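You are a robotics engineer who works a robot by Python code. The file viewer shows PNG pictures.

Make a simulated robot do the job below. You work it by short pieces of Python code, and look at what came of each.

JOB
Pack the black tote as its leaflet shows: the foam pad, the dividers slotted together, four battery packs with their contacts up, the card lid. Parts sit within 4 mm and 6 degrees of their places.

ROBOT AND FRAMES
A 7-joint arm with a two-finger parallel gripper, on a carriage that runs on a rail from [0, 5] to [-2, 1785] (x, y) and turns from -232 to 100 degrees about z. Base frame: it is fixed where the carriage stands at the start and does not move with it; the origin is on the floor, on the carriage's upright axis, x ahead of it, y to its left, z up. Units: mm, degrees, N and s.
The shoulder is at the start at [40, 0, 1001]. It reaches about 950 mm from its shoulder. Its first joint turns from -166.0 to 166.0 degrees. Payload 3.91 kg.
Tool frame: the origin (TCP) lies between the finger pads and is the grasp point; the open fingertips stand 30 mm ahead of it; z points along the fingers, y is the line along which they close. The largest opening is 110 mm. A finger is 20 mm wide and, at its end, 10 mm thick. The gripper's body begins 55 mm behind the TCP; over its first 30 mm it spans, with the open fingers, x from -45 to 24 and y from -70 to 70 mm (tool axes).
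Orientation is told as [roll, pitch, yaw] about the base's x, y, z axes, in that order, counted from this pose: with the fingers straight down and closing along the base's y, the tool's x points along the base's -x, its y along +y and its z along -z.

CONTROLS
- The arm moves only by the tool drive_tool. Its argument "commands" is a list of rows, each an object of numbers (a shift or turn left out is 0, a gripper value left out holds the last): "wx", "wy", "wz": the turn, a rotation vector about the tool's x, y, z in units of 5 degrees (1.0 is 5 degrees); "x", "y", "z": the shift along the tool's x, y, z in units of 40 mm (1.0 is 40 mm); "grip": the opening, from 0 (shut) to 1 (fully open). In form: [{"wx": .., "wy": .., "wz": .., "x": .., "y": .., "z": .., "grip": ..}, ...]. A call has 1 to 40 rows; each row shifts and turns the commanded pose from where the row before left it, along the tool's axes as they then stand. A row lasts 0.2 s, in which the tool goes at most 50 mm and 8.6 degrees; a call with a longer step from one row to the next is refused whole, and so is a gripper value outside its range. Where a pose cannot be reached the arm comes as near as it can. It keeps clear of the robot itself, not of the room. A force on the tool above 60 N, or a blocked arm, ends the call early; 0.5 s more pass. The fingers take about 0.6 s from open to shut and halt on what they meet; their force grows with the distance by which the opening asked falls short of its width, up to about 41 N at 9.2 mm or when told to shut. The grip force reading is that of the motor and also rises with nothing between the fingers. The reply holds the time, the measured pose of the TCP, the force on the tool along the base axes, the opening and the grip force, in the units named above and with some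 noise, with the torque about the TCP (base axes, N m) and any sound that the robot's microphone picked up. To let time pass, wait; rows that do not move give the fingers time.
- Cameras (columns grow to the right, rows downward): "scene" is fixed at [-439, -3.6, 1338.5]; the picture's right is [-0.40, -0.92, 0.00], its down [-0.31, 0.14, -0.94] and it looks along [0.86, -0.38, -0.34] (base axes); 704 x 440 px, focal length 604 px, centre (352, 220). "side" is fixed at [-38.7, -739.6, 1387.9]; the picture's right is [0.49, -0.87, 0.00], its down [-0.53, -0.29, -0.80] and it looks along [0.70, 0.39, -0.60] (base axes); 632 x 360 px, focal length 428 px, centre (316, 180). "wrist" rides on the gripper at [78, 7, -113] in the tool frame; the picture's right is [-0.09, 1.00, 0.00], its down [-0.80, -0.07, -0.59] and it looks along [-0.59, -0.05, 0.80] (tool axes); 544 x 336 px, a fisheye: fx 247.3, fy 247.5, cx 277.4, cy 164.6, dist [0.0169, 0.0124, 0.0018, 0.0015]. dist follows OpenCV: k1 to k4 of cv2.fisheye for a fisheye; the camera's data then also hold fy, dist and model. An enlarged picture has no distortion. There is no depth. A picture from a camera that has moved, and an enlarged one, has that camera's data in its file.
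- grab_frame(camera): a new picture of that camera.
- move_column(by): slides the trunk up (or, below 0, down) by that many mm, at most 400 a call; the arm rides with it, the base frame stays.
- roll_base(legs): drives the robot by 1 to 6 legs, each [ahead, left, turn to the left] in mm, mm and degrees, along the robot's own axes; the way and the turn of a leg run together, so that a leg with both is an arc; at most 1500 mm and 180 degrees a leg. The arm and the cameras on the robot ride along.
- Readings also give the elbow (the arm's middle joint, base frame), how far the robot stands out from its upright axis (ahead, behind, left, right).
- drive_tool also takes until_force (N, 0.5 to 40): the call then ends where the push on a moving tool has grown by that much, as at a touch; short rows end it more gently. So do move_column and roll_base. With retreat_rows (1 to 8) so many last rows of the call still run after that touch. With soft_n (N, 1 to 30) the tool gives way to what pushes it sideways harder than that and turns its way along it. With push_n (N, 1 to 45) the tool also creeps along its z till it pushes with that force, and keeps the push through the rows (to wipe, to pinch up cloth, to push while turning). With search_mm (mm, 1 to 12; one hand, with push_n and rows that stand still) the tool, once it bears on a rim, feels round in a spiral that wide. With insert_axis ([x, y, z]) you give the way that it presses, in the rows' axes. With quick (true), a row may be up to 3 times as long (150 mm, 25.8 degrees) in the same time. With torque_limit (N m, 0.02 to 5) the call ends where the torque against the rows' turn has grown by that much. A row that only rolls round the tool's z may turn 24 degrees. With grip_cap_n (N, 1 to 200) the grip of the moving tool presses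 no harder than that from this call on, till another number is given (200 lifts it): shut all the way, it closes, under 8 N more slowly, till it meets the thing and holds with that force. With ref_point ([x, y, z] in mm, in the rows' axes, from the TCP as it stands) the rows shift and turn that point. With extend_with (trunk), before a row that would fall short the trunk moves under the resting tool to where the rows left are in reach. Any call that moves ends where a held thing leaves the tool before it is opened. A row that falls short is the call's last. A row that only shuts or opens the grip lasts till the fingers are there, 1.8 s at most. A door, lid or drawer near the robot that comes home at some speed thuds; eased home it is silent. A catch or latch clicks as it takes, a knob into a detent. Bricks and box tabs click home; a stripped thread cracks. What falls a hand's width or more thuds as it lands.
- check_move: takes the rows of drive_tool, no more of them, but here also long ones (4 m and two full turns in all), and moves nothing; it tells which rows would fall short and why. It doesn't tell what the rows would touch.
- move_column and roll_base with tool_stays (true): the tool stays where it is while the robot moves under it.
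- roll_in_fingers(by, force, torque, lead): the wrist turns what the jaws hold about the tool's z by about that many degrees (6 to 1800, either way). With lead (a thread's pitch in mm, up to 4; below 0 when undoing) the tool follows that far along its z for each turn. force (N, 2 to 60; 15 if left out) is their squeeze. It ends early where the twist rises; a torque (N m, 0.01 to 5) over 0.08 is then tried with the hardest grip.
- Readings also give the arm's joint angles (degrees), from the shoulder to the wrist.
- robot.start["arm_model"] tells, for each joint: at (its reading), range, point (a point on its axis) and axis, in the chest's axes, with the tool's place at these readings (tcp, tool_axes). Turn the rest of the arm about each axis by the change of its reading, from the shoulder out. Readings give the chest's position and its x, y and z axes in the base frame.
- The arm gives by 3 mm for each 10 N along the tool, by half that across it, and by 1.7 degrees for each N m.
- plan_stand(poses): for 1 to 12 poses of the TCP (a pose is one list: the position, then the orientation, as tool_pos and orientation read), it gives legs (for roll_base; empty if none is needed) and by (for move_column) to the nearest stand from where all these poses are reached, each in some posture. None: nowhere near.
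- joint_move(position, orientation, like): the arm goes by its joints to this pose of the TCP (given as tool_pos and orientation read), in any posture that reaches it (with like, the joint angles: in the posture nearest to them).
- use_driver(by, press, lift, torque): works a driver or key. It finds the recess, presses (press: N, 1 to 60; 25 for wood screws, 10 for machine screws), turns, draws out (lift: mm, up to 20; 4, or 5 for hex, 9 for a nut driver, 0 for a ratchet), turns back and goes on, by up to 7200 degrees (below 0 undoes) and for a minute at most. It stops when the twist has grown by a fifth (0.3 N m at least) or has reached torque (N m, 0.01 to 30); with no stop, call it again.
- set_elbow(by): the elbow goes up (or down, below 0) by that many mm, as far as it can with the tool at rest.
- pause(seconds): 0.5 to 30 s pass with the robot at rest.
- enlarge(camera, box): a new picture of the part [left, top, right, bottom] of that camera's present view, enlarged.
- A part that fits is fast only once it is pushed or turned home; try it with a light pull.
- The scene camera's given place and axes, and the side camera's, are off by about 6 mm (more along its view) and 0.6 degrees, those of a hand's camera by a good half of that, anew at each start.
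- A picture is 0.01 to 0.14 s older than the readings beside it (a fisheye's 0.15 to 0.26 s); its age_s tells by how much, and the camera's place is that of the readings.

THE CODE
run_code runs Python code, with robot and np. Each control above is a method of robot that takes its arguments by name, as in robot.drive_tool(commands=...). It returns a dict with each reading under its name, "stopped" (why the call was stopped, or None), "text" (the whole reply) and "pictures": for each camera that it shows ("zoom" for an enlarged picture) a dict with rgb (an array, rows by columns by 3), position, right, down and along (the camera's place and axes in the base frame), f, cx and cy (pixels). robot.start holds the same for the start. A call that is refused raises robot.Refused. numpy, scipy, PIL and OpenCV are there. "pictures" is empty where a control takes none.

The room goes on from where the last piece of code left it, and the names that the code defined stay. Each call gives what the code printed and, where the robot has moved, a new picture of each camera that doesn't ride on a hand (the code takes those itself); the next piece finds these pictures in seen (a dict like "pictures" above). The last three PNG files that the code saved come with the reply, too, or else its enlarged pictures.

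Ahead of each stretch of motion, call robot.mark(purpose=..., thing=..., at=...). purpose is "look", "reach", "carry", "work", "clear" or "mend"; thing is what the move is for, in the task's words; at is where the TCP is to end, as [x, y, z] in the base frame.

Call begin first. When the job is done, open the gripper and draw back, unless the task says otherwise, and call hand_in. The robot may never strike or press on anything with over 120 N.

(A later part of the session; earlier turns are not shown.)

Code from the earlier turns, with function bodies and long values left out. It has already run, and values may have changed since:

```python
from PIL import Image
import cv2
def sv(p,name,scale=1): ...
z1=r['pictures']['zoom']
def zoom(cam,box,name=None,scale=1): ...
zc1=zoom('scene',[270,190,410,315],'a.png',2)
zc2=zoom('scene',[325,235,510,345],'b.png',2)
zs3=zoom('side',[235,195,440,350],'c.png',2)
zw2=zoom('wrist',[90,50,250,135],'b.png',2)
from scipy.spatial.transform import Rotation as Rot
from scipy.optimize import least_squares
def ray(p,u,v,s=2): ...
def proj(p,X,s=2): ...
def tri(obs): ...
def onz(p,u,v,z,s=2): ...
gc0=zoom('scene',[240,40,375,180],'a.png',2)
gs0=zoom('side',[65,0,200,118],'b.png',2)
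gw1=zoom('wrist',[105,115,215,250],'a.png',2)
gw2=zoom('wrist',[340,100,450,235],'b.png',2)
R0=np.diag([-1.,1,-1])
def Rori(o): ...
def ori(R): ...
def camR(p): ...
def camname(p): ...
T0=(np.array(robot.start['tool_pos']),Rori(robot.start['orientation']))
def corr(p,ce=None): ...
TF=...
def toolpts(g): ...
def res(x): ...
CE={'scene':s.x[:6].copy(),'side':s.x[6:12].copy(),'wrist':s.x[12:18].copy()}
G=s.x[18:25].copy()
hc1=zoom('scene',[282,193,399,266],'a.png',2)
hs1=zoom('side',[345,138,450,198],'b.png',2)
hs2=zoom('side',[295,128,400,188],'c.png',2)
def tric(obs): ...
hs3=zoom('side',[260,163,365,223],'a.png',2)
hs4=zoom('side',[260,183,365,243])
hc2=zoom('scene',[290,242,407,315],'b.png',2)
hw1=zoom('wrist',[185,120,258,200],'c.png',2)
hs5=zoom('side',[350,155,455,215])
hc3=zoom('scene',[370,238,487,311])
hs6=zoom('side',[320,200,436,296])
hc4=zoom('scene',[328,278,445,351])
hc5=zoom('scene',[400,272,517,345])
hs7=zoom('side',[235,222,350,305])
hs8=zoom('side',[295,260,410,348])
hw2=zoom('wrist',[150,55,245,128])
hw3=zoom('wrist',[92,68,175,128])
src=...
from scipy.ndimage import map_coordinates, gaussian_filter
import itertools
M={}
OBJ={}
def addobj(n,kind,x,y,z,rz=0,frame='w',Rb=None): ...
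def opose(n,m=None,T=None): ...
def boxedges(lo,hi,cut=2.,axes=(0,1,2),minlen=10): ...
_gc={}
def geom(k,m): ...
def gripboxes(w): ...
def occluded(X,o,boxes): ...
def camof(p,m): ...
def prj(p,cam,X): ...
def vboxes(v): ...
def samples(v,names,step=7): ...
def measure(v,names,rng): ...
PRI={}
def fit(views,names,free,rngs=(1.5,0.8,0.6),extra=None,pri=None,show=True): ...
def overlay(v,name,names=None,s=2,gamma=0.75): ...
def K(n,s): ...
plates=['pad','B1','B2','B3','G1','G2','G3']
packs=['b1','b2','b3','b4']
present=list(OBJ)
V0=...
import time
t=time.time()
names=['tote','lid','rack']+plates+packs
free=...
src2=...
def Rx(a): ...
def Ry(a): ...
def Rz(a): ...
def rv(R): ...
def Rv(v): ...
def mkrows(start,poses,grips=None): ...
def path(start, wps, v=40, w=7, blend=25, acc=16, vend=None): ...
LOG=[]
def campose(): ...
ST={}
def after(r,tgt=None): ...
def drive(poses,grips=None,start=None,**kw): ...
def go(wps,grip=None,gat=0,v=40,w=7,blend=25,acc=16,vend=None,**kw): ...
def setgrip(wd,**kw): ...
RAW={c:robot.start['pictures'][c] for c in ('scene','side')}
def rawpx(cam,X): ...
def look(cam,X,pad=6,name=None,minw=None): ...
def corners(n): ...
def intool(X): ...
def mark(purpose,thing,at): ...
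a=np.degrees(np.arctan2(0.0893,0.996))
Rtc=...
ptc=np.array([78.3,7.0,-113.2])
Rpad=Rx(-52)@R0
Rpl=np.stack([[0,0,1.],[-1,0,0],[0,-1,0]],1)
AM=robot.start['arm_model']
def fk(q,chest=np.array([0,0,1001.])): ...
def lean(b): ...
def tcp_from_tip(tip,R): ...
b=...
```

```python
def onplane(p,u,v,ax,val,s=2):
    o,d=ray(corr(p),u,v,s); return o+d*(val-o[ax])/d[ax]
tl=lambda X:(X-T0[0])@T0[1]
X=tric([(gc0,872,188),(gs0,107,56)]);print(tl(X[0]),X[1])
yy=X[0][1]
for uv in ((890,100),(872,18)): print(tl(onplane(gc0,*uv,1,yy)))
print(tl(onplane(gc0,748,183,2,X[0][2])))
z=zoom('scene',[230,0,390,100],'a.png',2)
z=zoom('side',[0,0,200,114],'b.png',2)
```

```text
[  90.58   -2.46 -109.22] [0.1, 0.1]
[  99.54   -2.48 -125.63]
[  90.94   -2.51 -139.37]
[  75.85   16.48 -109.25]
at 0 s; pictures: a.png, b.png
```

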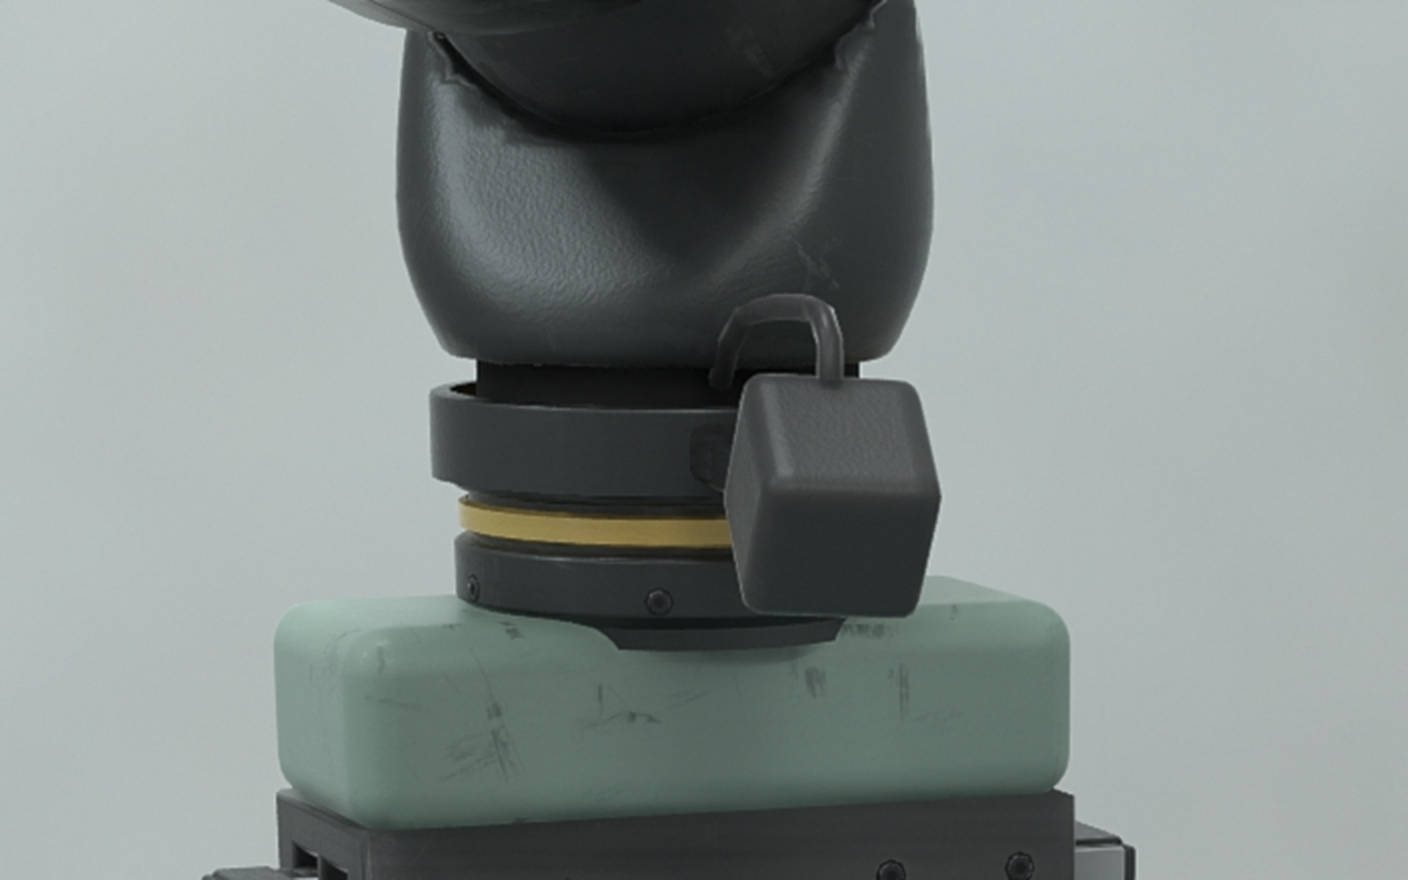

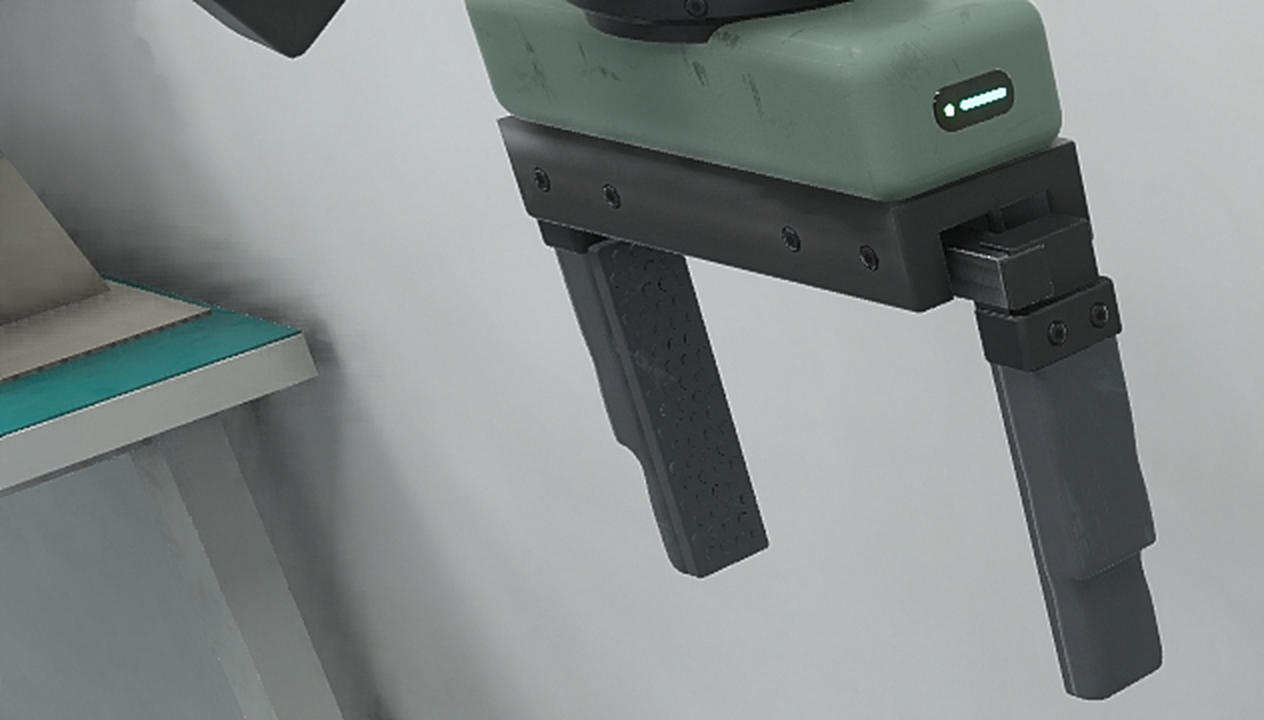

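```python
src3=r'''
def surf(lo,hi,st=2.5):
    g=[np.linspace(a,b,max(2,int((b-a)/st)+1)) for a,b in zip(lo,hi)]
    X=np.stack(np.meshgrid(*g,indexing='ij'),-1);m=np.ones(X.shape[:3],bool);m[1:-1,1:-1,1:-1]=False
    return X[m]
def cyl(r,z0,z1): return np.array([[r*np.cos(a),r*np.sin(a),z] for z in np.arange(z0,z1+.1,6) for a in np.arange(0,6.28,0.15)])
def handpts(w):
    h=w/2
    f=np.r_[surf([-10,h,2],[10,h+10,30],1.5),surf([-11.5,h,-45],[11.5,h+15,2]),surf([-13,h,-66],[13,h+20,-44])]
    return {'fing':np.r_[f,f*[1,-1,1]],'body':np.r_[surf([-24,-57,-103],[24,57,-55],4),surf([-45,-57,-103],[-24,57,-55],5)],'cam':surf([36,-7,-143],[103,22,-104],4),'wrist':np.r_[cyl(38,-140,-103),cyl(50,-255,-140)]}
def sdbox(X,c,R,lo,hi):
    a=(X-c)@R;d=np.maximum(lo-a,a-hi);return np.linalg.norm(np.maximum(d,0),axis=1)+np.minimum(d.max(1),0)
I3=np.eye(3);Z3=np.zeros(3);A_=lambda *a:np.array(a,float)
FIX={'table':[(Z3,I3,A_(-600,-950,700),A_(830,-318,803))],'bottle':[(A_(226,-390,803),I3,A_(-32,-32,0),A_(32,32,60)),(A_(226,-390,803),I3,A_(-17,-17,0),A_(17,17,75))],
 'stem':[(A_(252,-562,803),I3,A_(-16,-16,0),A_(16,16,73)),(A_(252,-562,803),I3,A_(-7,-7,0),A_(7,7,94)),(A_(252,-562,803),I3,A_(-32,-32,0),A_(32,32,6))],
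 'cap':[(A_(250,-479,803),I3,A_(-22,-22,0),A_(22,22,20))],'sample':[(A_(205,-705,803),I3,A_(-40,-40,0),A_(40,40,135))],
 'leaflet':[(A_(340,-675,806),Rz(-2.2)@Rx(30),A_(-5,-10,-5),A_(425,0,302))],'wall':[(Z3,I3,A_(835,-1000,0),A_(900,1000,2000))]}
def clear(poses,w,skip=(),held=None,top=5):
    hp=handpts(w);env=dict(FIX)
    if held:
        c,R=opose(held);lo,hi=geom(OBJ[held]['kind'],M)[0][0];hp['held']=surf(lo,hi,2)@R.T+c
    for n in present:
        if n in skip or OBJ[n]['frame']!='w': continue
        c,R=opose(n);env[n]=[(c,R,lo,hi) for lo,hi in geom(OBJ[n]['kind'],M)[0]]
    best={}
    for i,(p,R) in enumerate(poses):
        for k,X in hp.items():
            Xw=p+X@R.T;cen=Xw.mean(0);rad=np.linalg.norm(Xw-cen,axis=1).max()
            for n,bs in env.items():
                for b in bs:
                    if sdbox(cen[None],*b)[0]-rad>40: continue
                    d=sdbox(Xw,*b).min()
                    if d<best.get((k,n),(1e9,))[0]: best[(k,n)]=(d,i)
    print('clear:','; '.join(f'{k[0]}-{k[1]} {d:.1f}@{i}' for k,(d,i) in sorted(best.items(),key=lambda a:a[1][0])[:top]),f'({len(poses)} rows)')
def attach(n,T=None):
    T=T or ST['T'];c,R=opose(n);c2=(c-T[0])@T[1]
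    addobj(n+'H',OBJ[n]['kind'],*c2,frame='t',Rb=T[1].T@R);return n+'H'
def toolfor(h,c,R):
    a,S=opose(h);Rt=R@S.T;return np.asarray(c)-Rt@a,Rt
def intote(x,y,z):
    c,R=opose('tote');return c+R@A_(x,y,z)
def chk(poses,start=None):
    ps=poses if len(poses)<=40 else poses[::-2][::-1]
    print('check:',robot.check_move(commands=mkrows(start or ST['cmd'],[a[:2] for a in ps]))['text'])
'''
open('lib3.py','w').write(src3); exec(src3)
Rg=lean(55); Gpad=(tcp_from_tip([675,-582.1,879],Rg),Rg); pre=(Gpad[0]-45*Rg[:,2],Rg)
ps=path(ST['cmd'],[pre,Gpad]); clear(ps,26); chk(ps)
h=attach('pad',Gpad)
def padpose(al,back=0,up=0,gap=1.0):
    Rt=opose('tote')[1];R=Rt@Ry(al)@Rx(-90)
    e=intote(M['t.L']/2-9-gap-3*np.sin(np.radians(al)),0,3+up)
    return toolfor('padH',e-R@A_(M['p.L']/2+back,1.5,M['p.H']/2),R)
for al in (30,33,36):
    T=padpose(al);print(al,T[0],ori(T[1]),T[1][:,2]);clear([T],12,skip=['pad'],held=h)
wps=[(Gpad[0]+[-5,0,40],Rg,15),(A_(570,-500,1000),Rx(-30)@Rg,60),padpose(33,up=70),padpose(33)]
ps=path(Gpad,wps);clear(ps[2:-3],3,skip=['pad'],held=h,top=7);chk([pre,Gpad]+ps)
```

```text
clear: fing-pad 11.4@14; fing-B3 11.4@15; cam-lid 16.3@15; fing-B2 45.3@15; fing-hB3 47.9@15 (16 rows)
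check: every row is in reach
30 [ 487.84 -358.58  872.06] [-64.69  16.67  58.85] [ 0.71 -0.57 -0.41]
clear: fing-tote 0.1@0; held-tote 0.4@0; held-table 2.9@0; body-b1 29.3@0; body-table 36.9@0 (1 rows)
33 [ 491.32 -358.58  877.81] [-61.99  18.2   59.65] [ 0.69 -0.57 -0.45]
clear: held-tote 0.4@0; held-table 2.9@0; fing-tote 4.3@0; body-b1 38.2@0; fing-table 44.9@0 (1 rows)
36 [ 495.09 -358.57  883.35] [-59.24  19.7   60.55] [ 0.66 -0.57 -0.48]
clear: held-tote 0.4@0; held-table 2.9@0; fing-tote 8.2@0; body-b1 46.6@0; held-lid 47.1@0 (1 rows)
clear: held-B3 20.5@1; held-tote 23.7@13; held-B1 27.9@9; held-B2 31.1@8; held-hpad 35.7@0; held-hB3 39.9@0; held-G3 51.4@9 (14 rows)
check: every row is in reach
at 0 s; pictures: scene, side
```

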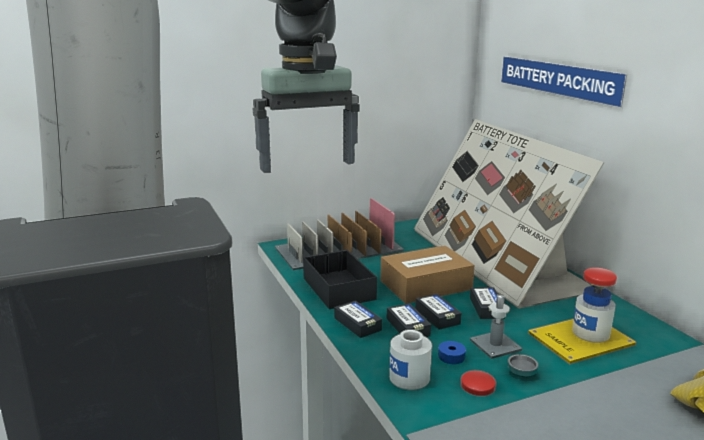

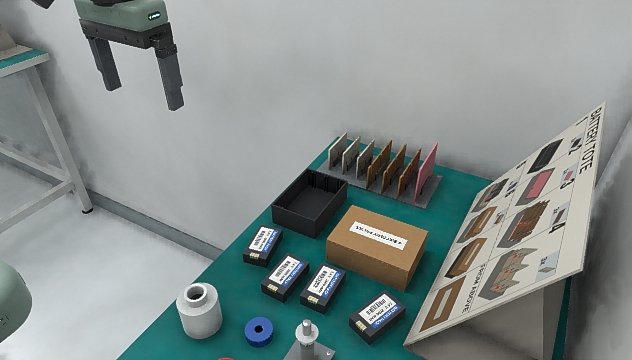

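```python
mark('reach','foam pad',Gpad[0])
r=go([(A_(470,-430,1032),lean(15))],grip=26,gat=0.2)
TP=np.array(list(toolpts(G).values()))[:4]
V1=[look('wrist',corners('tote'),name='a.png'),look('wrist',corners('lid')),look('wrist',corners('b1'))]
g1=[look('scene',intool(np.r_[TP,[[0,0,35]]]),name='b.png'),look('side',intool(np.r_[TP,[[0,0,35]]]),name='c.png')]
overlay(V1[0],'a.png')
for v in g1: print(proj(corr(v['p']),intool(TP)))
```

```text
t 2.3 stopped None | read [470.8, -430.8, 1033.0] [0.0, -15.0, 0.2] | cam [ 471.02 -431.37 1031.71] [ -0.18 -15.04   0.26] | F [-0.6, -0.3, 1.1] M [0.01, -0.04, -0.01] w 25.6 g 0.1
   err [ 1.02 -1.37 -0.29] [-0.17 -0.04  0.22] q [41.3, 30.0, -11.2, 79.4, 19.3, 62.6, -58.4] chest [0.3, 0.0, 1001.7]
    ["joints allow a turn about the tool's z of: [250.0, -160.0]"]
[[1016.96  180.4 ]
 [ 884.56  194.82]
 [ 554.85  230.75]
 [ 415.18  245.97]]
[[961.15 282.12]
 [808.48 240.78]
 [454.26 144.86]
 [314.4  106.98]]
at 2 s; pictures: scene, side, b.png, c.png, a.png
```

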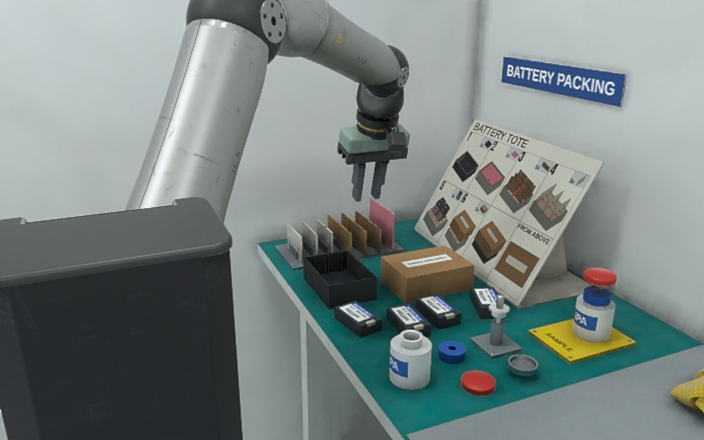

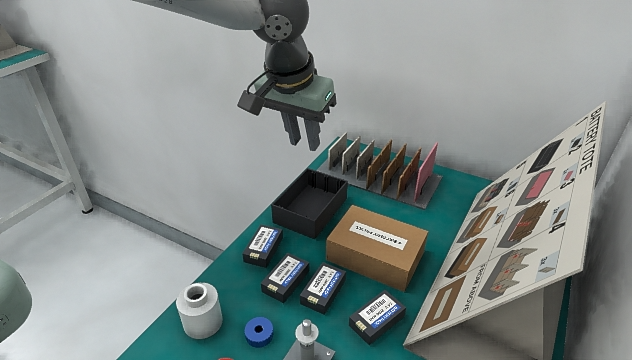

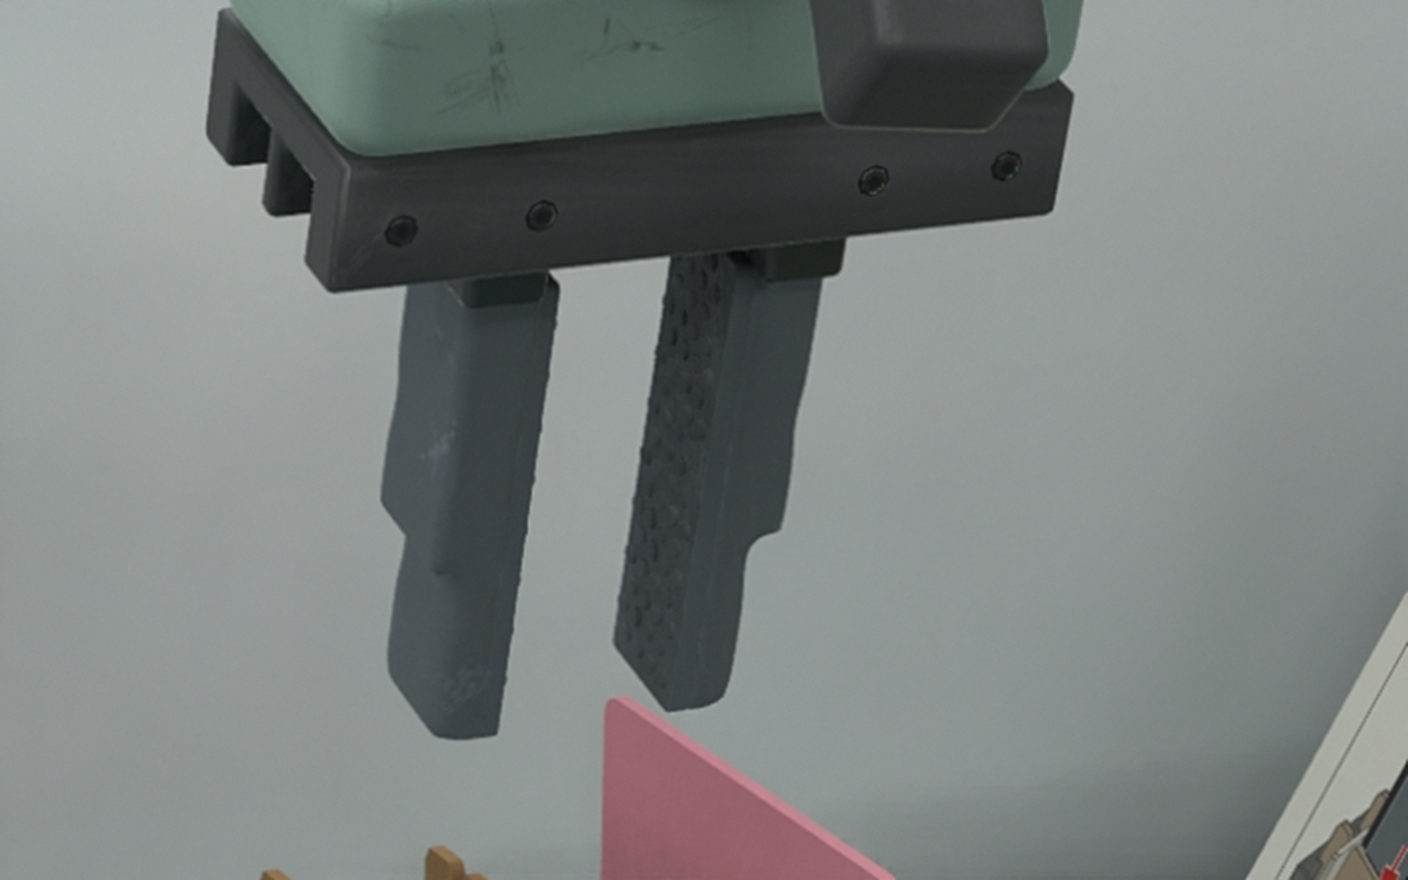

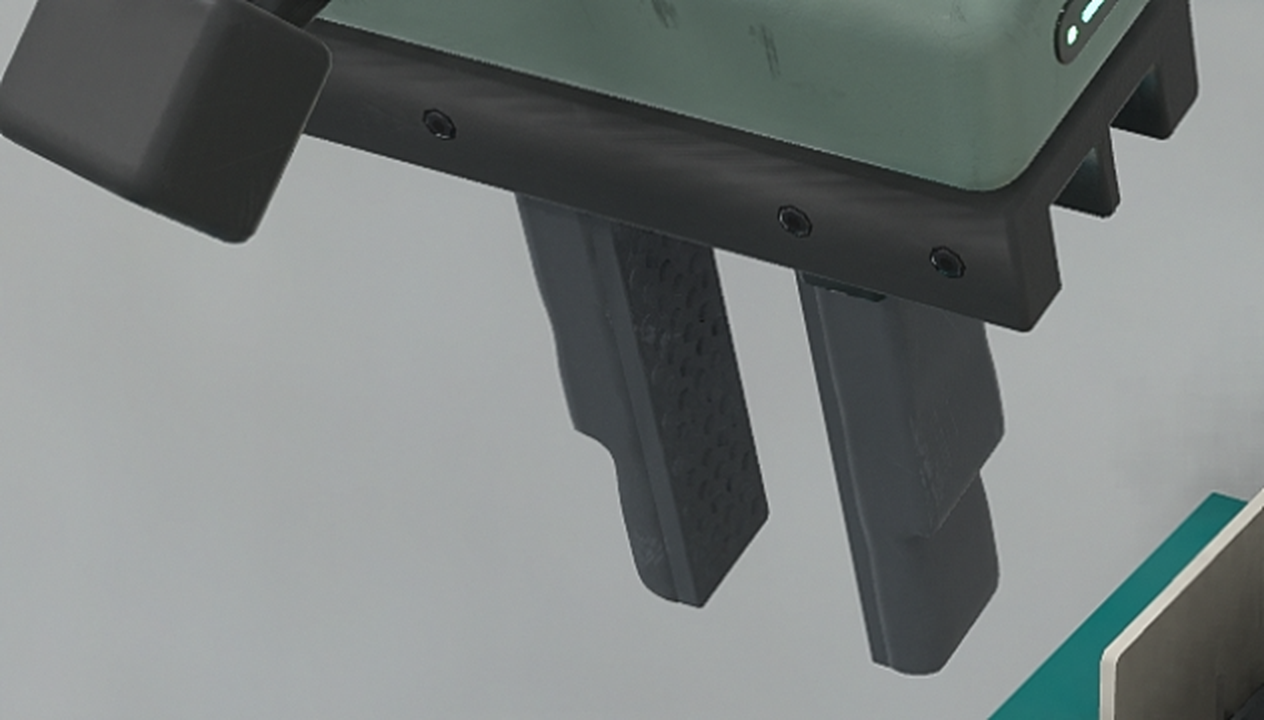

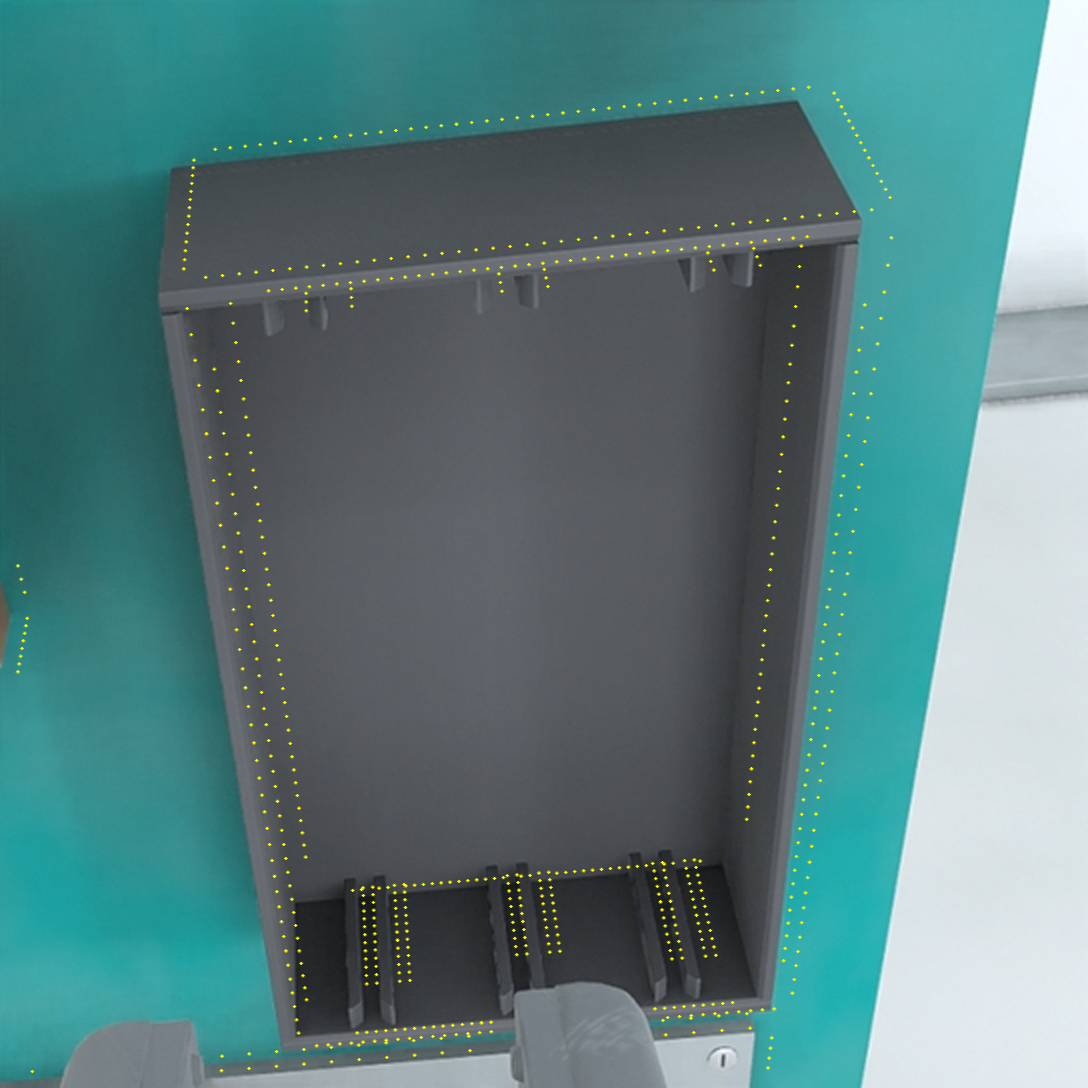

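```python
T=campose();print(T[0],ori(T[1]),V1[0]['p']['position'],V1[0]['p']['age_s']);ST['T']=T
V1=[look('wrist',corners('tote')),look('wrist',corners('lid')),look('wrist',corners('b1'))]
g1=[look('scene',intool(np.r_[TP,[[0,0,35]]]),name='b.png'),look('side',intool(np.r_[TP,[[0,0,35]]]))]
overlay(V1[0],'a.png');print(V1[0]['p']['position'],V1[0]['p']['age_s'])
for v in g1: print(proj(corr(v['p']),intool(TP)))
```

```text
[ 471.02 -431.37 1031.71] [ -0.18 -15.04   0.26] [ 366.  -424.5 1120.7] 0.209
[ 366.  -424.5 1120.7] 0.209
[[1016.96  180.4 ]
 [ 884.56  194.82]
 [ 554.85  230.75]
 [ 415.18  245.97]]
[[961.15 282.12]
 [808.48 240.78]
 [454.26 144.86]
 [314.4  106.98]]
at 2 s; pictures: b.png, a.png
```

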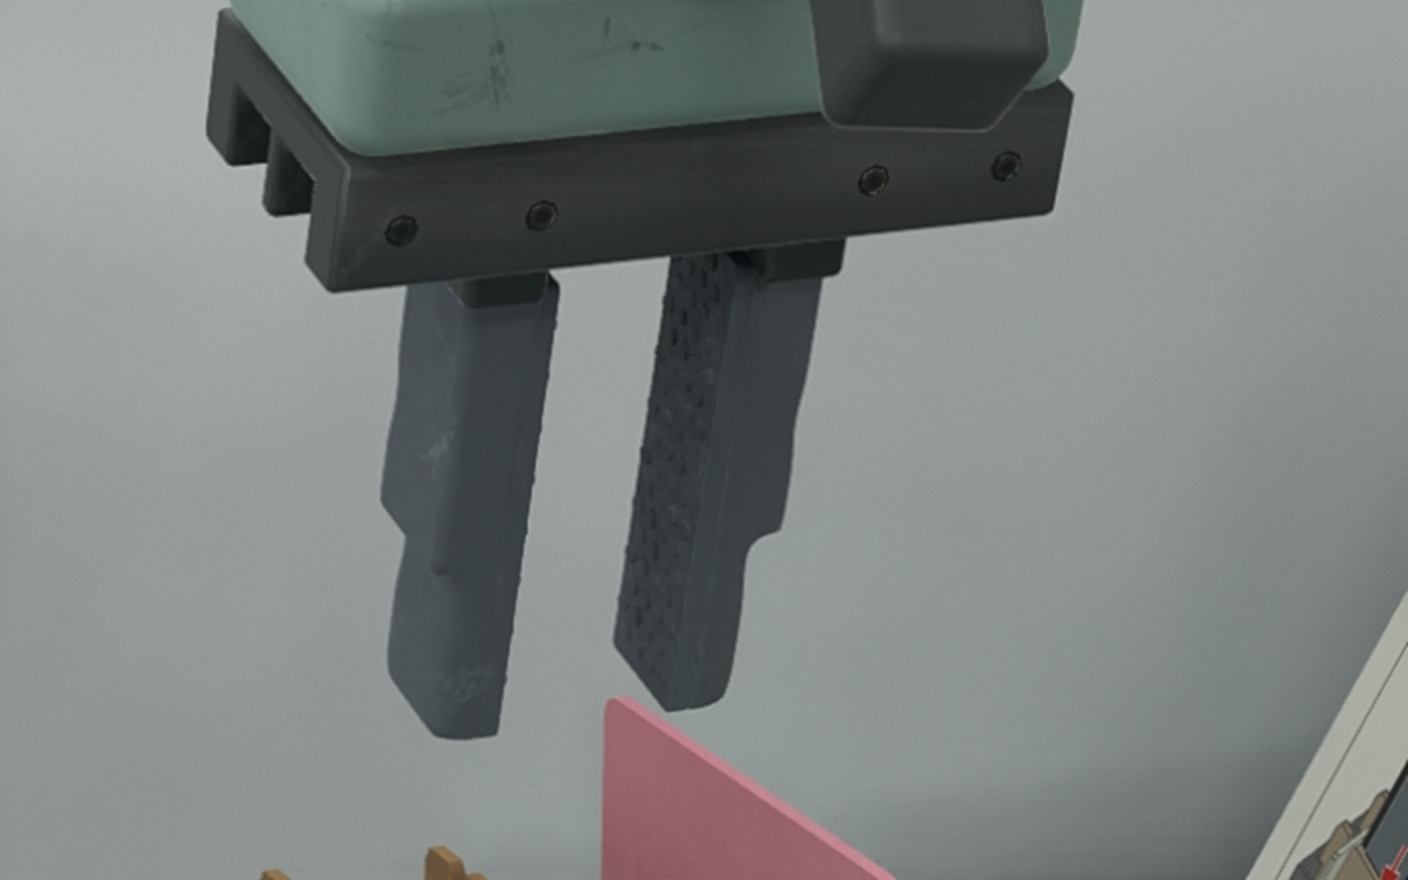

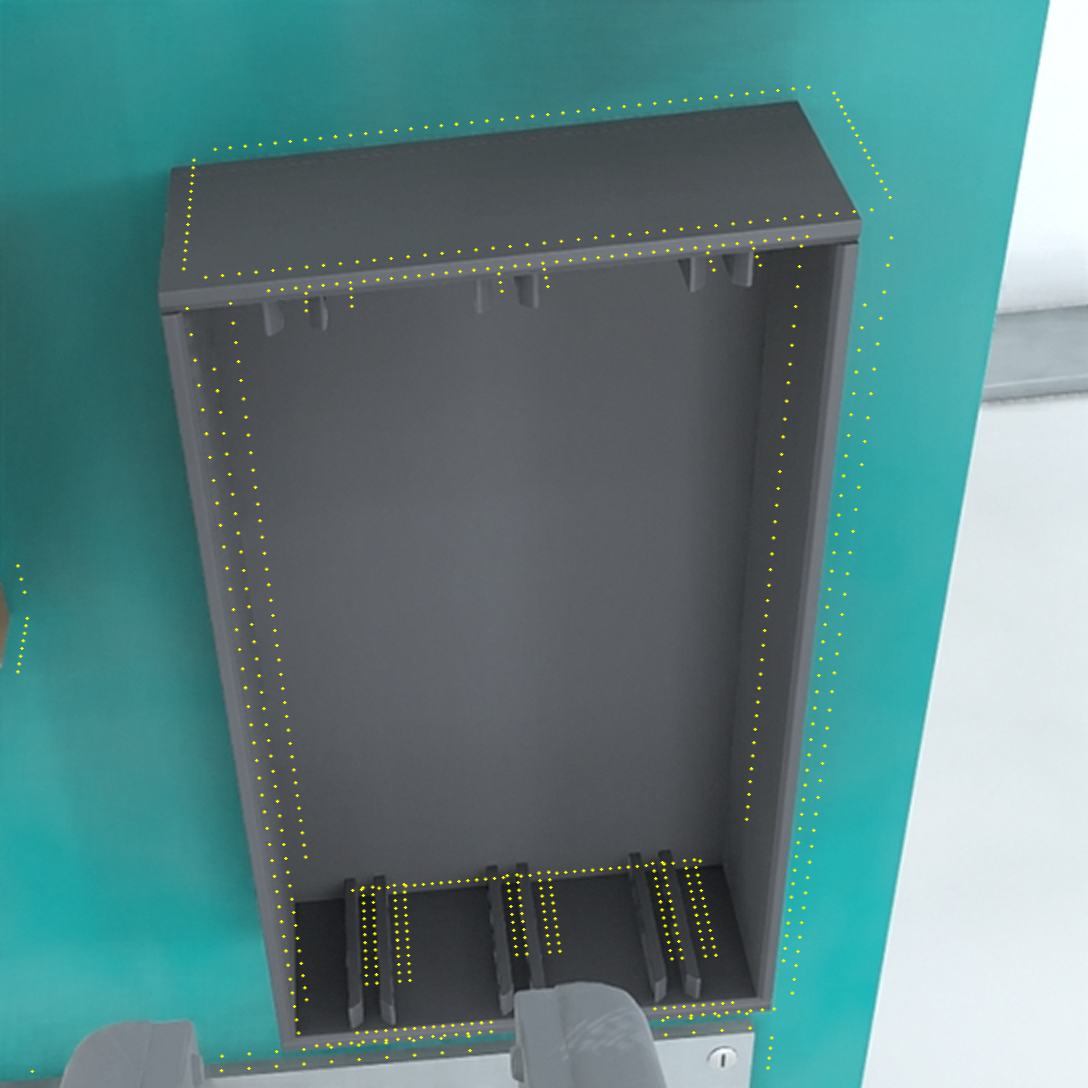

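```python
s1=open('lib1.py').read()
s1=s1[s1.index('def camof'):]
s1=s1.replace("""    return p['position']+p['_R']@e[:3],p['_R']@Rot.from_rotvec(np.radians(e[3:])).as_matrix()""",
"""    o,R=p['position']+p['_R']@e[:3],p['_R']@Rv(e[3:])
    if c=='wrist' and '_pid' in p:
        a,A=POSE[p['_pid']];b,B=trueT(p['_pid'],m);D=B@A.T;o,R=b+D@(o-a),D@R
    return o,R""")
s1=s1.replace("def vboxes(v):\n    bs=[]","def vboxes(v):\n    bs=[];v['T']=trueT(v['pid'],M)")
s1=s1.replace("cam=camof(v['p'],m)\n","cam=camof(v['p'],m);vT=trueT(v['pid'],m)\n").replace("c,R=v['T'][0]+v['T'][1]@c,v['T'][1]@R","c,R=vT[0]+vT[1]@c,vT[1]@R")
s1+=r'''
POSE={}
def newpose(T,init=None):
    pid=len(POSE);POSE[pid]=T
    for i in range(6):
        M[f'T{pid}.{i}']=0. if init is None else M[f'T{init}.{i}']; PRI[f'T{pid}.{i}']=(0,1.5 if i<3 else 0.2)
    return pid
def trueT(pid,m=None):
    m=m or M;e=np.array([m[f'T{pid}.{i}'] for i in range(6)]);a,A=POSE[pid]
    return a+e[:3],Rv(e[3:])@A
def K6(n): return [f'{n}.{i}' for i in range(6)]
GK=K('g','xs zs a b fx fy fz')
PTS=[]
def ptres(obs):
    def f(m):
        tp=toolpts([m[k] for k in GK]);out=[np.zeros(0)]
        for p,pid,ks,uv,sg in obs:
            T=trueT(pid,m);X=T[0]+np.array([tp[k] for k in ks])@T[1].T
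            out.append(((prj(p,camof(p,m),X)[0]-uv)/sg).ravel())
        return np.concatenate(out)
    return f
def patch(p,pid,X,h):
    g=np.arange(-h,h+1e-6,0.1);T=trueT(pid)
    Y=np.array(X)+np.stack(np.broadcast_arrays(0*g[None,:],g[None,:],g[:,None]),-1)
    uv=prj(p,camof(p,M),T[0]+Y@T[1].T)[0]
    return map_coordinates(p['rgb'].mean(2),[uv[...,1],uv[...,0]],order=1,mode='nearest').astype(np.float32)
def screws(v,rng=5):
    p=v['p'];pid=v['pid'];tp=toolpts([M[k] for k in GK]);ks=[];uv=[];T=trueT(pid);cam=camof(p,M);offs=[]
    d=cam[0]-T[0]
    if d@T[1][:,0]/np.linalg.norm(d)<0.2: return []
    g=np.arange(-3.5,3.51,0.1);r=np.hypot(g[None],g[:,None])
    tm=gaussian_filter(np.where(r<0.95,0.3,np.where(r<1.95,0.85,np.where(r<2.45,0.3,1.))),2.5).astype(np.float32)
    for k in ('s1','s2','s3','s4'):
        c=cv2.matchTemplate(patch(p,pid,tp[k],3.5+rng),tm,cv2.TM_CCOEFF_NORMED);i,j=np.unravel_index(c.argmax(),c.shape)
        if c.max()>0.55:
            o=A_(0,j*.1-rng,i*.1-rng);ks.append(k);offs.append(np.r_[o[1:],c.max()]);uv.append(prj(p,cam,T[0]+T[1]@(tp[k]+o))[0])
    print('screws',camname(p),ks,np.round(offs,2).tolist())
    return [(p,pid,ks,np.array(uv),0.4)] if ks else []
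'''
open('lib4.py','w').write(s1);exec(s1)
M.update(zip(GK,G));PRI.update({'g.fx':(9.8,.3),'g.fy':(55.3,.4),'g.fz':(30,.3)})
p0=newpose((A_(318.19,-267.67,1147.8),camR(gw1)@Rtc.T));p1=newpose(ST['T']);ST['pid']=p1
for v in V0: v['pid']=p0;v['p']['_pid']=p0
for v in V1+g1: v['pid']=p1;v['p']['_pid']=p1
gw2['_pid']=p0
for k,ob in TF.items():
    for p,u,v in ob: PTS.append((p,p0,[k],(np.array([[u,v]])+.5)/2-.5,0.6 if k[0]=='s' else 1.2))
for v in g1: PTS+=screws(v)
print([(o[3]+.5)*2-.5 for o in PTS[-2:]])
# first guess from the tote's corners
man=[((-1,1,0),(798,101)),((-1,-1,0),(172,168)),((-1,1,1),(862,219)),((-1,-1,1),(159,293)),((1,1,1),(771,1011)),((1,-1,1),(284,1052))]
def ex(m):
    c,R=opose('tote',m);X=np.array([c+R@(A_(*a)*[m['t.L']/2,m['t.W']/2,m['t.H']]) for a,_ in man])
    return np.r_[((prj(V1[0]['p'],camof(V1[0]['p'],m),X)[0]+.5)*2-.5-[b for _,b in man]).ravel()/2,ptres(PTS)(m)]
fit([],[],K6('T1'),rngs=(1,),extra=ex)
dims=sum([K(k,'L W H') for k in 'tpBGlbr'],[])+K('t','w f rd rp rg rt')+K('B','p s')+K('G','p s')
M['t.w']=3;M['t.f']=3;M['B.s']=M['G.s']=3.8
posf=K('tote','x y rz')+K('lid','x y rz')+K('rack','x y rz')+sum([K(n,'x y rz') for n in plates+packs],[])
camf=K6('scene')+K6('side')+K6('wrist')
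t=time.time()
fit(V0+V1,names,camf+GK+K6('T0')+K6('T1')+['zt']+dims+posf,rngs=(0.8,0.5),extra=ptres(PTS));print(time.time()-t)
print(np.round(ptres(PTS)(M),1))
overlay(V1[0],'a.png')
```

```text
screws scene ['s1', 's2', 's3', 's4'] [[2.0, -2.4, 0.78], [2.1, -2.4, 0.73], [2.3, -2.6, 0.81], [2.3, -2.6, 0.82]]
screws side ['s1', 's2', 's3'] [[1.6, -2.6, 0.72], [1.6, -2.6, 0.69], [1.6, -2.7, 0.71]]
[array([[1006.86,  166.44],
       [ 873.46,  180.86],
       [ 541.66,  215.43],
       [ 401.55,  230.56]]), array([[946.33, 262.2 ],
       [793.52, 221.02],
       [438.83, 124.87]])]
n 76 rms 1.91 T1.0=-0.61±0.07; T1.1=2.32±0.05; T1.2=1.98±0.05; T1.3=0.33±0.03; T1.4=0.44±0.03; T1.5=0.06±0.06
n 10430 rms 0.246 scene.0=0.33±1.65; scene.1=-0.24±0.98; scene.2=-0.95±2.69; scene.3=-0.45±0.01; scene.4=0.04±0.08; scene.5=-0.43±0.03; side.0=2.32±1.12; side.1=1.16±0.92; side.2=4.77±1.87; side.3=0.03±0.01; side.4=-0.27±0.07; side.5=-0.27±0.05; wrist.0=-0.18±0.09; wrist.1=-2.04±0.39; wrist.2=6.98±0.51; wrist.3=0.42±0.12; wrist.4=0.35±0.05; wrist.5=0.35±0.03; g.xs=23.30±0.28; g.zs=-64.19±0.44; g.a=45.71±0.12; g.b=25.04±0.07; g.fx=9.68±0.11; g.fy=55.60±0.18; g.fz=29.94±0.30; T0.0=0.50±0.83; T0.1=-1.23±0.77; T0.2=-0.34±0.98; T0.3=0.01±0.04; T0.4=-0.14±0.12; T0.5=0.17±0.09; T1.0=-0.02±0.66; T1.1=0.91±0.62; T1.2=0.96±0.96; T1.3=0.40±0.03; T1.4=0.27±0.12; T1.5=0.15±0.09; zt=801.44±1.15; t.L=140.36±0.34; t.W=96.31±0.23; t.H=47.38±0.12; p.L=120.23±0.37; p.W=3.13±0.05; p.H=86.48±0.23; B.L=133.06±0.35; B.W=3.13±0.03; B.H=57.62±0.16; G.L=89.37±0.26; G.W=3.15±0.04; G.H=57.66±0.16; l.L=148.78±0.36; l.W=105.27±0.26; l.H=52.48±0.13; b.L=79.96±0.19; b.W=44.82±0.11; b.H=22.53±0.06; r.L=129.57±0.36; r.W=260.71±0.63; r.H=4.91±0.05; t.w=2.51±0.03; t.f=3.51±0.08; t.rd=5.40±0.07; t.rp=29.83±0.08; t.rg=3.77±0.05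; t.rt=2.46±0.04; B.p=51.69±0.15; B.s=3.69±0.15; G.p=29.86±0.14; G.s=3.58±0.20; tote.x=540.02±0.64; tote.y=-404.51±0.64; tote.rz=0.22±0.09; lid.x=488.70±0.67; lid.y=-569.92±0.70; lid.rz=90.54±0.09; rack.x=719.31±0.82; rack.y=-478.47±0.74; rack.rz=0.15±0.09; pad.x=719.52±0.85; pad.y=-582.97±0.81; pad.rz=0.20±0.09; B1.x=719.11±0.82; B1.y=-478.51±0.74; B1.rz=0.21±0.09; B2.x=719.25±0.83; B2.y=-513.32±0.76; B2.rz=0.22±0.09; B3.x=719.35±0.84; B3.y=-548.14±0.78; B3.rz=0.22±0.09; G1.x=718.80±0.82; G1.y=-374.04±0.75; G1.rz=0.21±0.10; G2.x=718.90±0.82; G2.y=-408.87±0.74; G2.rz=0.20±0.10; G3.x=719.07±0.82; G3.y=-443.67±0.74; G3.rz=0.20±0.10; b1.x=401.48±0.69; b1.y=-383.47±0.64; b1.rz=11.35±0.10; b2.x=358.94±0.73; b2.y=-459.46±0.64; b2.rz=-1.73±0.10; b3.x=371.20±0.73; b3.y=-526.02±0.67; b3.rz=1.30±0.10; b4.x=363.14±0.79; b4.y=-625.91±0.79; b4.rz=-20.60±0.11
22.403760194778442
[-0.2  0.5  0.5 -0.4  0.3 -0.2 -0.3  0.4  0.5  0.2 -0.9 -0.2 -0.2 -0.4  0.6 -0.1 -0.2  0.5 -0.2 -1.   0.1  0.1 -0.1  0.4 -1.1  0.  -0.9  0.3 -0.5
  0.1  0.2  0.4 -0.  -0.6 -0.7  0.2 -0.4  0.5 -0.1  0.5 -0.2 -0.6  0.3 -0.1 -1.3  1.6 -0.8  0.4 -0.2 -0.9 -0.6 -2.   0.1  1.4 -0.1  0.1 -0.4 -2.1]
at 2 s; pictures: a.png
```

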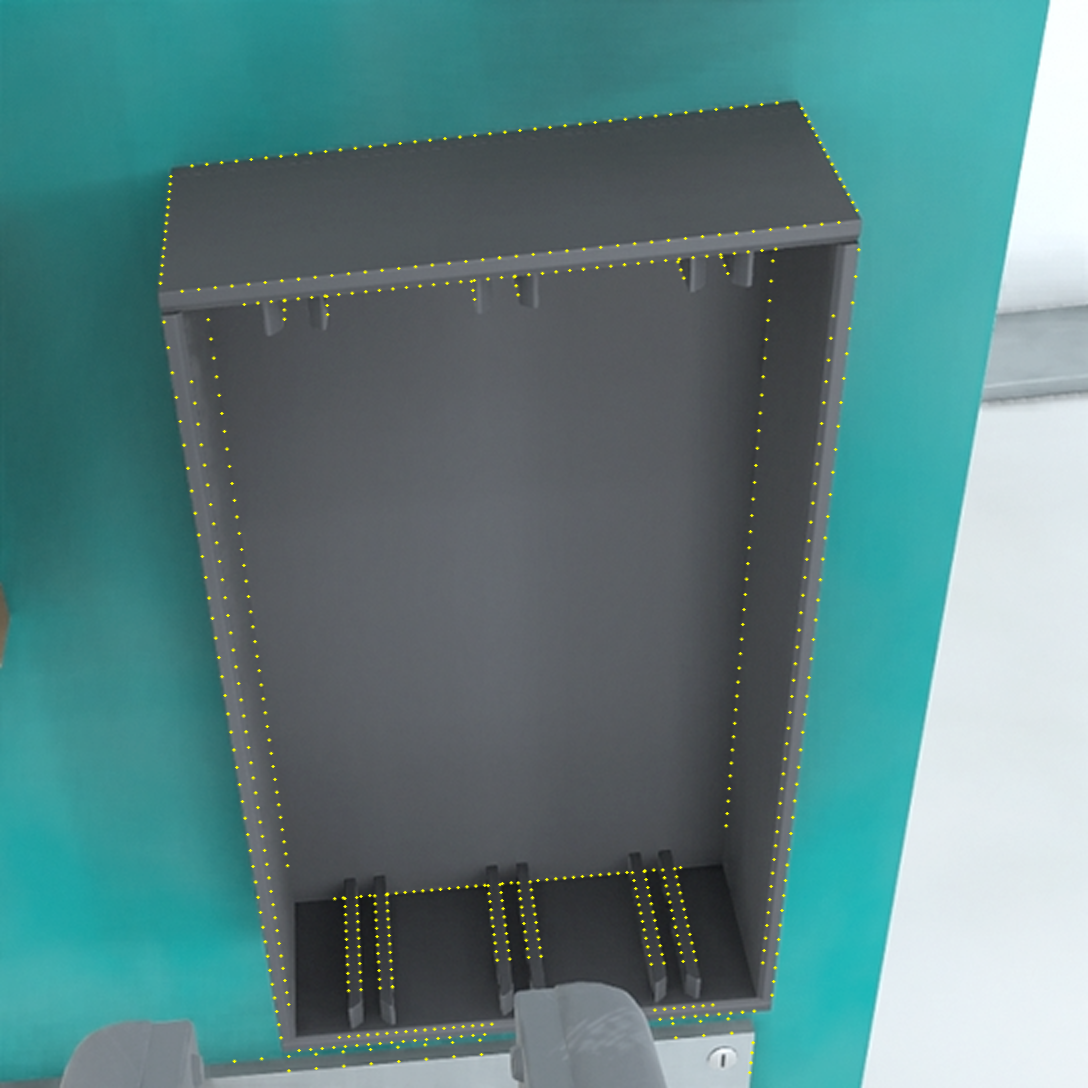

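```python
_look=look
def look(*a,**k):
    v=_look(*a,**k);v['pid']=ST['pid'];v['p']['_pid']=ST['pid'];return v
def settle(t=0.5,init=None):
    r=robot.pause(seconds=t);after(r,ST['cmd']);ST['pid']=newpose(ST['T'],ST['pid'] if init is None else init);return ST['pid']
pid=settle()
V2=[look('wrist',corners('tote')),look('wrist',corners('lid'))]
g2=[look('scene',intool(np.r_[TP,[[0,0,35]]])),look('side',intool(np.r_[TP,[[0,0,35]]]))]
pts2=screws(g2[0])+screws(g2[1])
fit(V2,names,K6(f'T{pid}'),extra=ptres(pts2))
print(trueT(1)[0],ori(trueT(1)[1]),trueT(2)[0],ori(trueT(2)[1]))
print(robot.start['joint angles'],fk(ST['r']['joint angles'])[0],ori(fk(ST['r']['joint angles'])[1]))
```

```text
t 2.8 stopped None | read [469.3, -430.1, 1032.3] [0.0, -15.0, 0.2] | cam [ 470.65 -430.65 1031.71] [ -0.07 -14.93   0.21] | F [0.1, -0.4, -0.1] M [0.01, 0.03, -0.02] w 25.6 g 0.1
   err [ 0.65 -0.65 -0.29] [-0.07  0.07  0.2 ] q [41.3, 29.9, -11.1, 79.7, 19.3, 62.4, -58.4] chest [0.5, -0.1, 1001.7]
    ['mean force: [0.03, -0.27, -0.06]']
screws scene ['s1', 's2', 's3', 's4'] [[-0.2, 0.5, 0.82], [-0.2, 0.6, 0.79], [-0.2, 1.0, 0.79], [-0.2, 1.2, 0.77]]
screws side ['s1', 's2'] [[0.2, 0.7, 0.68], [0.3, 0.9, 0.69]]
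n 347 rms 0.477 T2.0=-0.24±0.07; T2.1=1.05±0.04; T2.2=0.34±0.06; T2.3=0.26±0.02; T2.4=0.18±0.02; T2.5=0.45±0.03
[ 471.   -430.46 1032.67] [  0.24 -14.77   0.3 ] [ 470.41 -429.6  1032.05] [  0.2  -14.75   0.59]
[31.9, -1.9, -11.7, 102.4, -0.4, 79.4, -43.5] [ 470.72 -430.48 1032.09] [ -0.06 -15.03   0.18]
at 3 s; pictures: scene, side, 094_zoom.png, 095_zoom.png, 096_zoom.png
```

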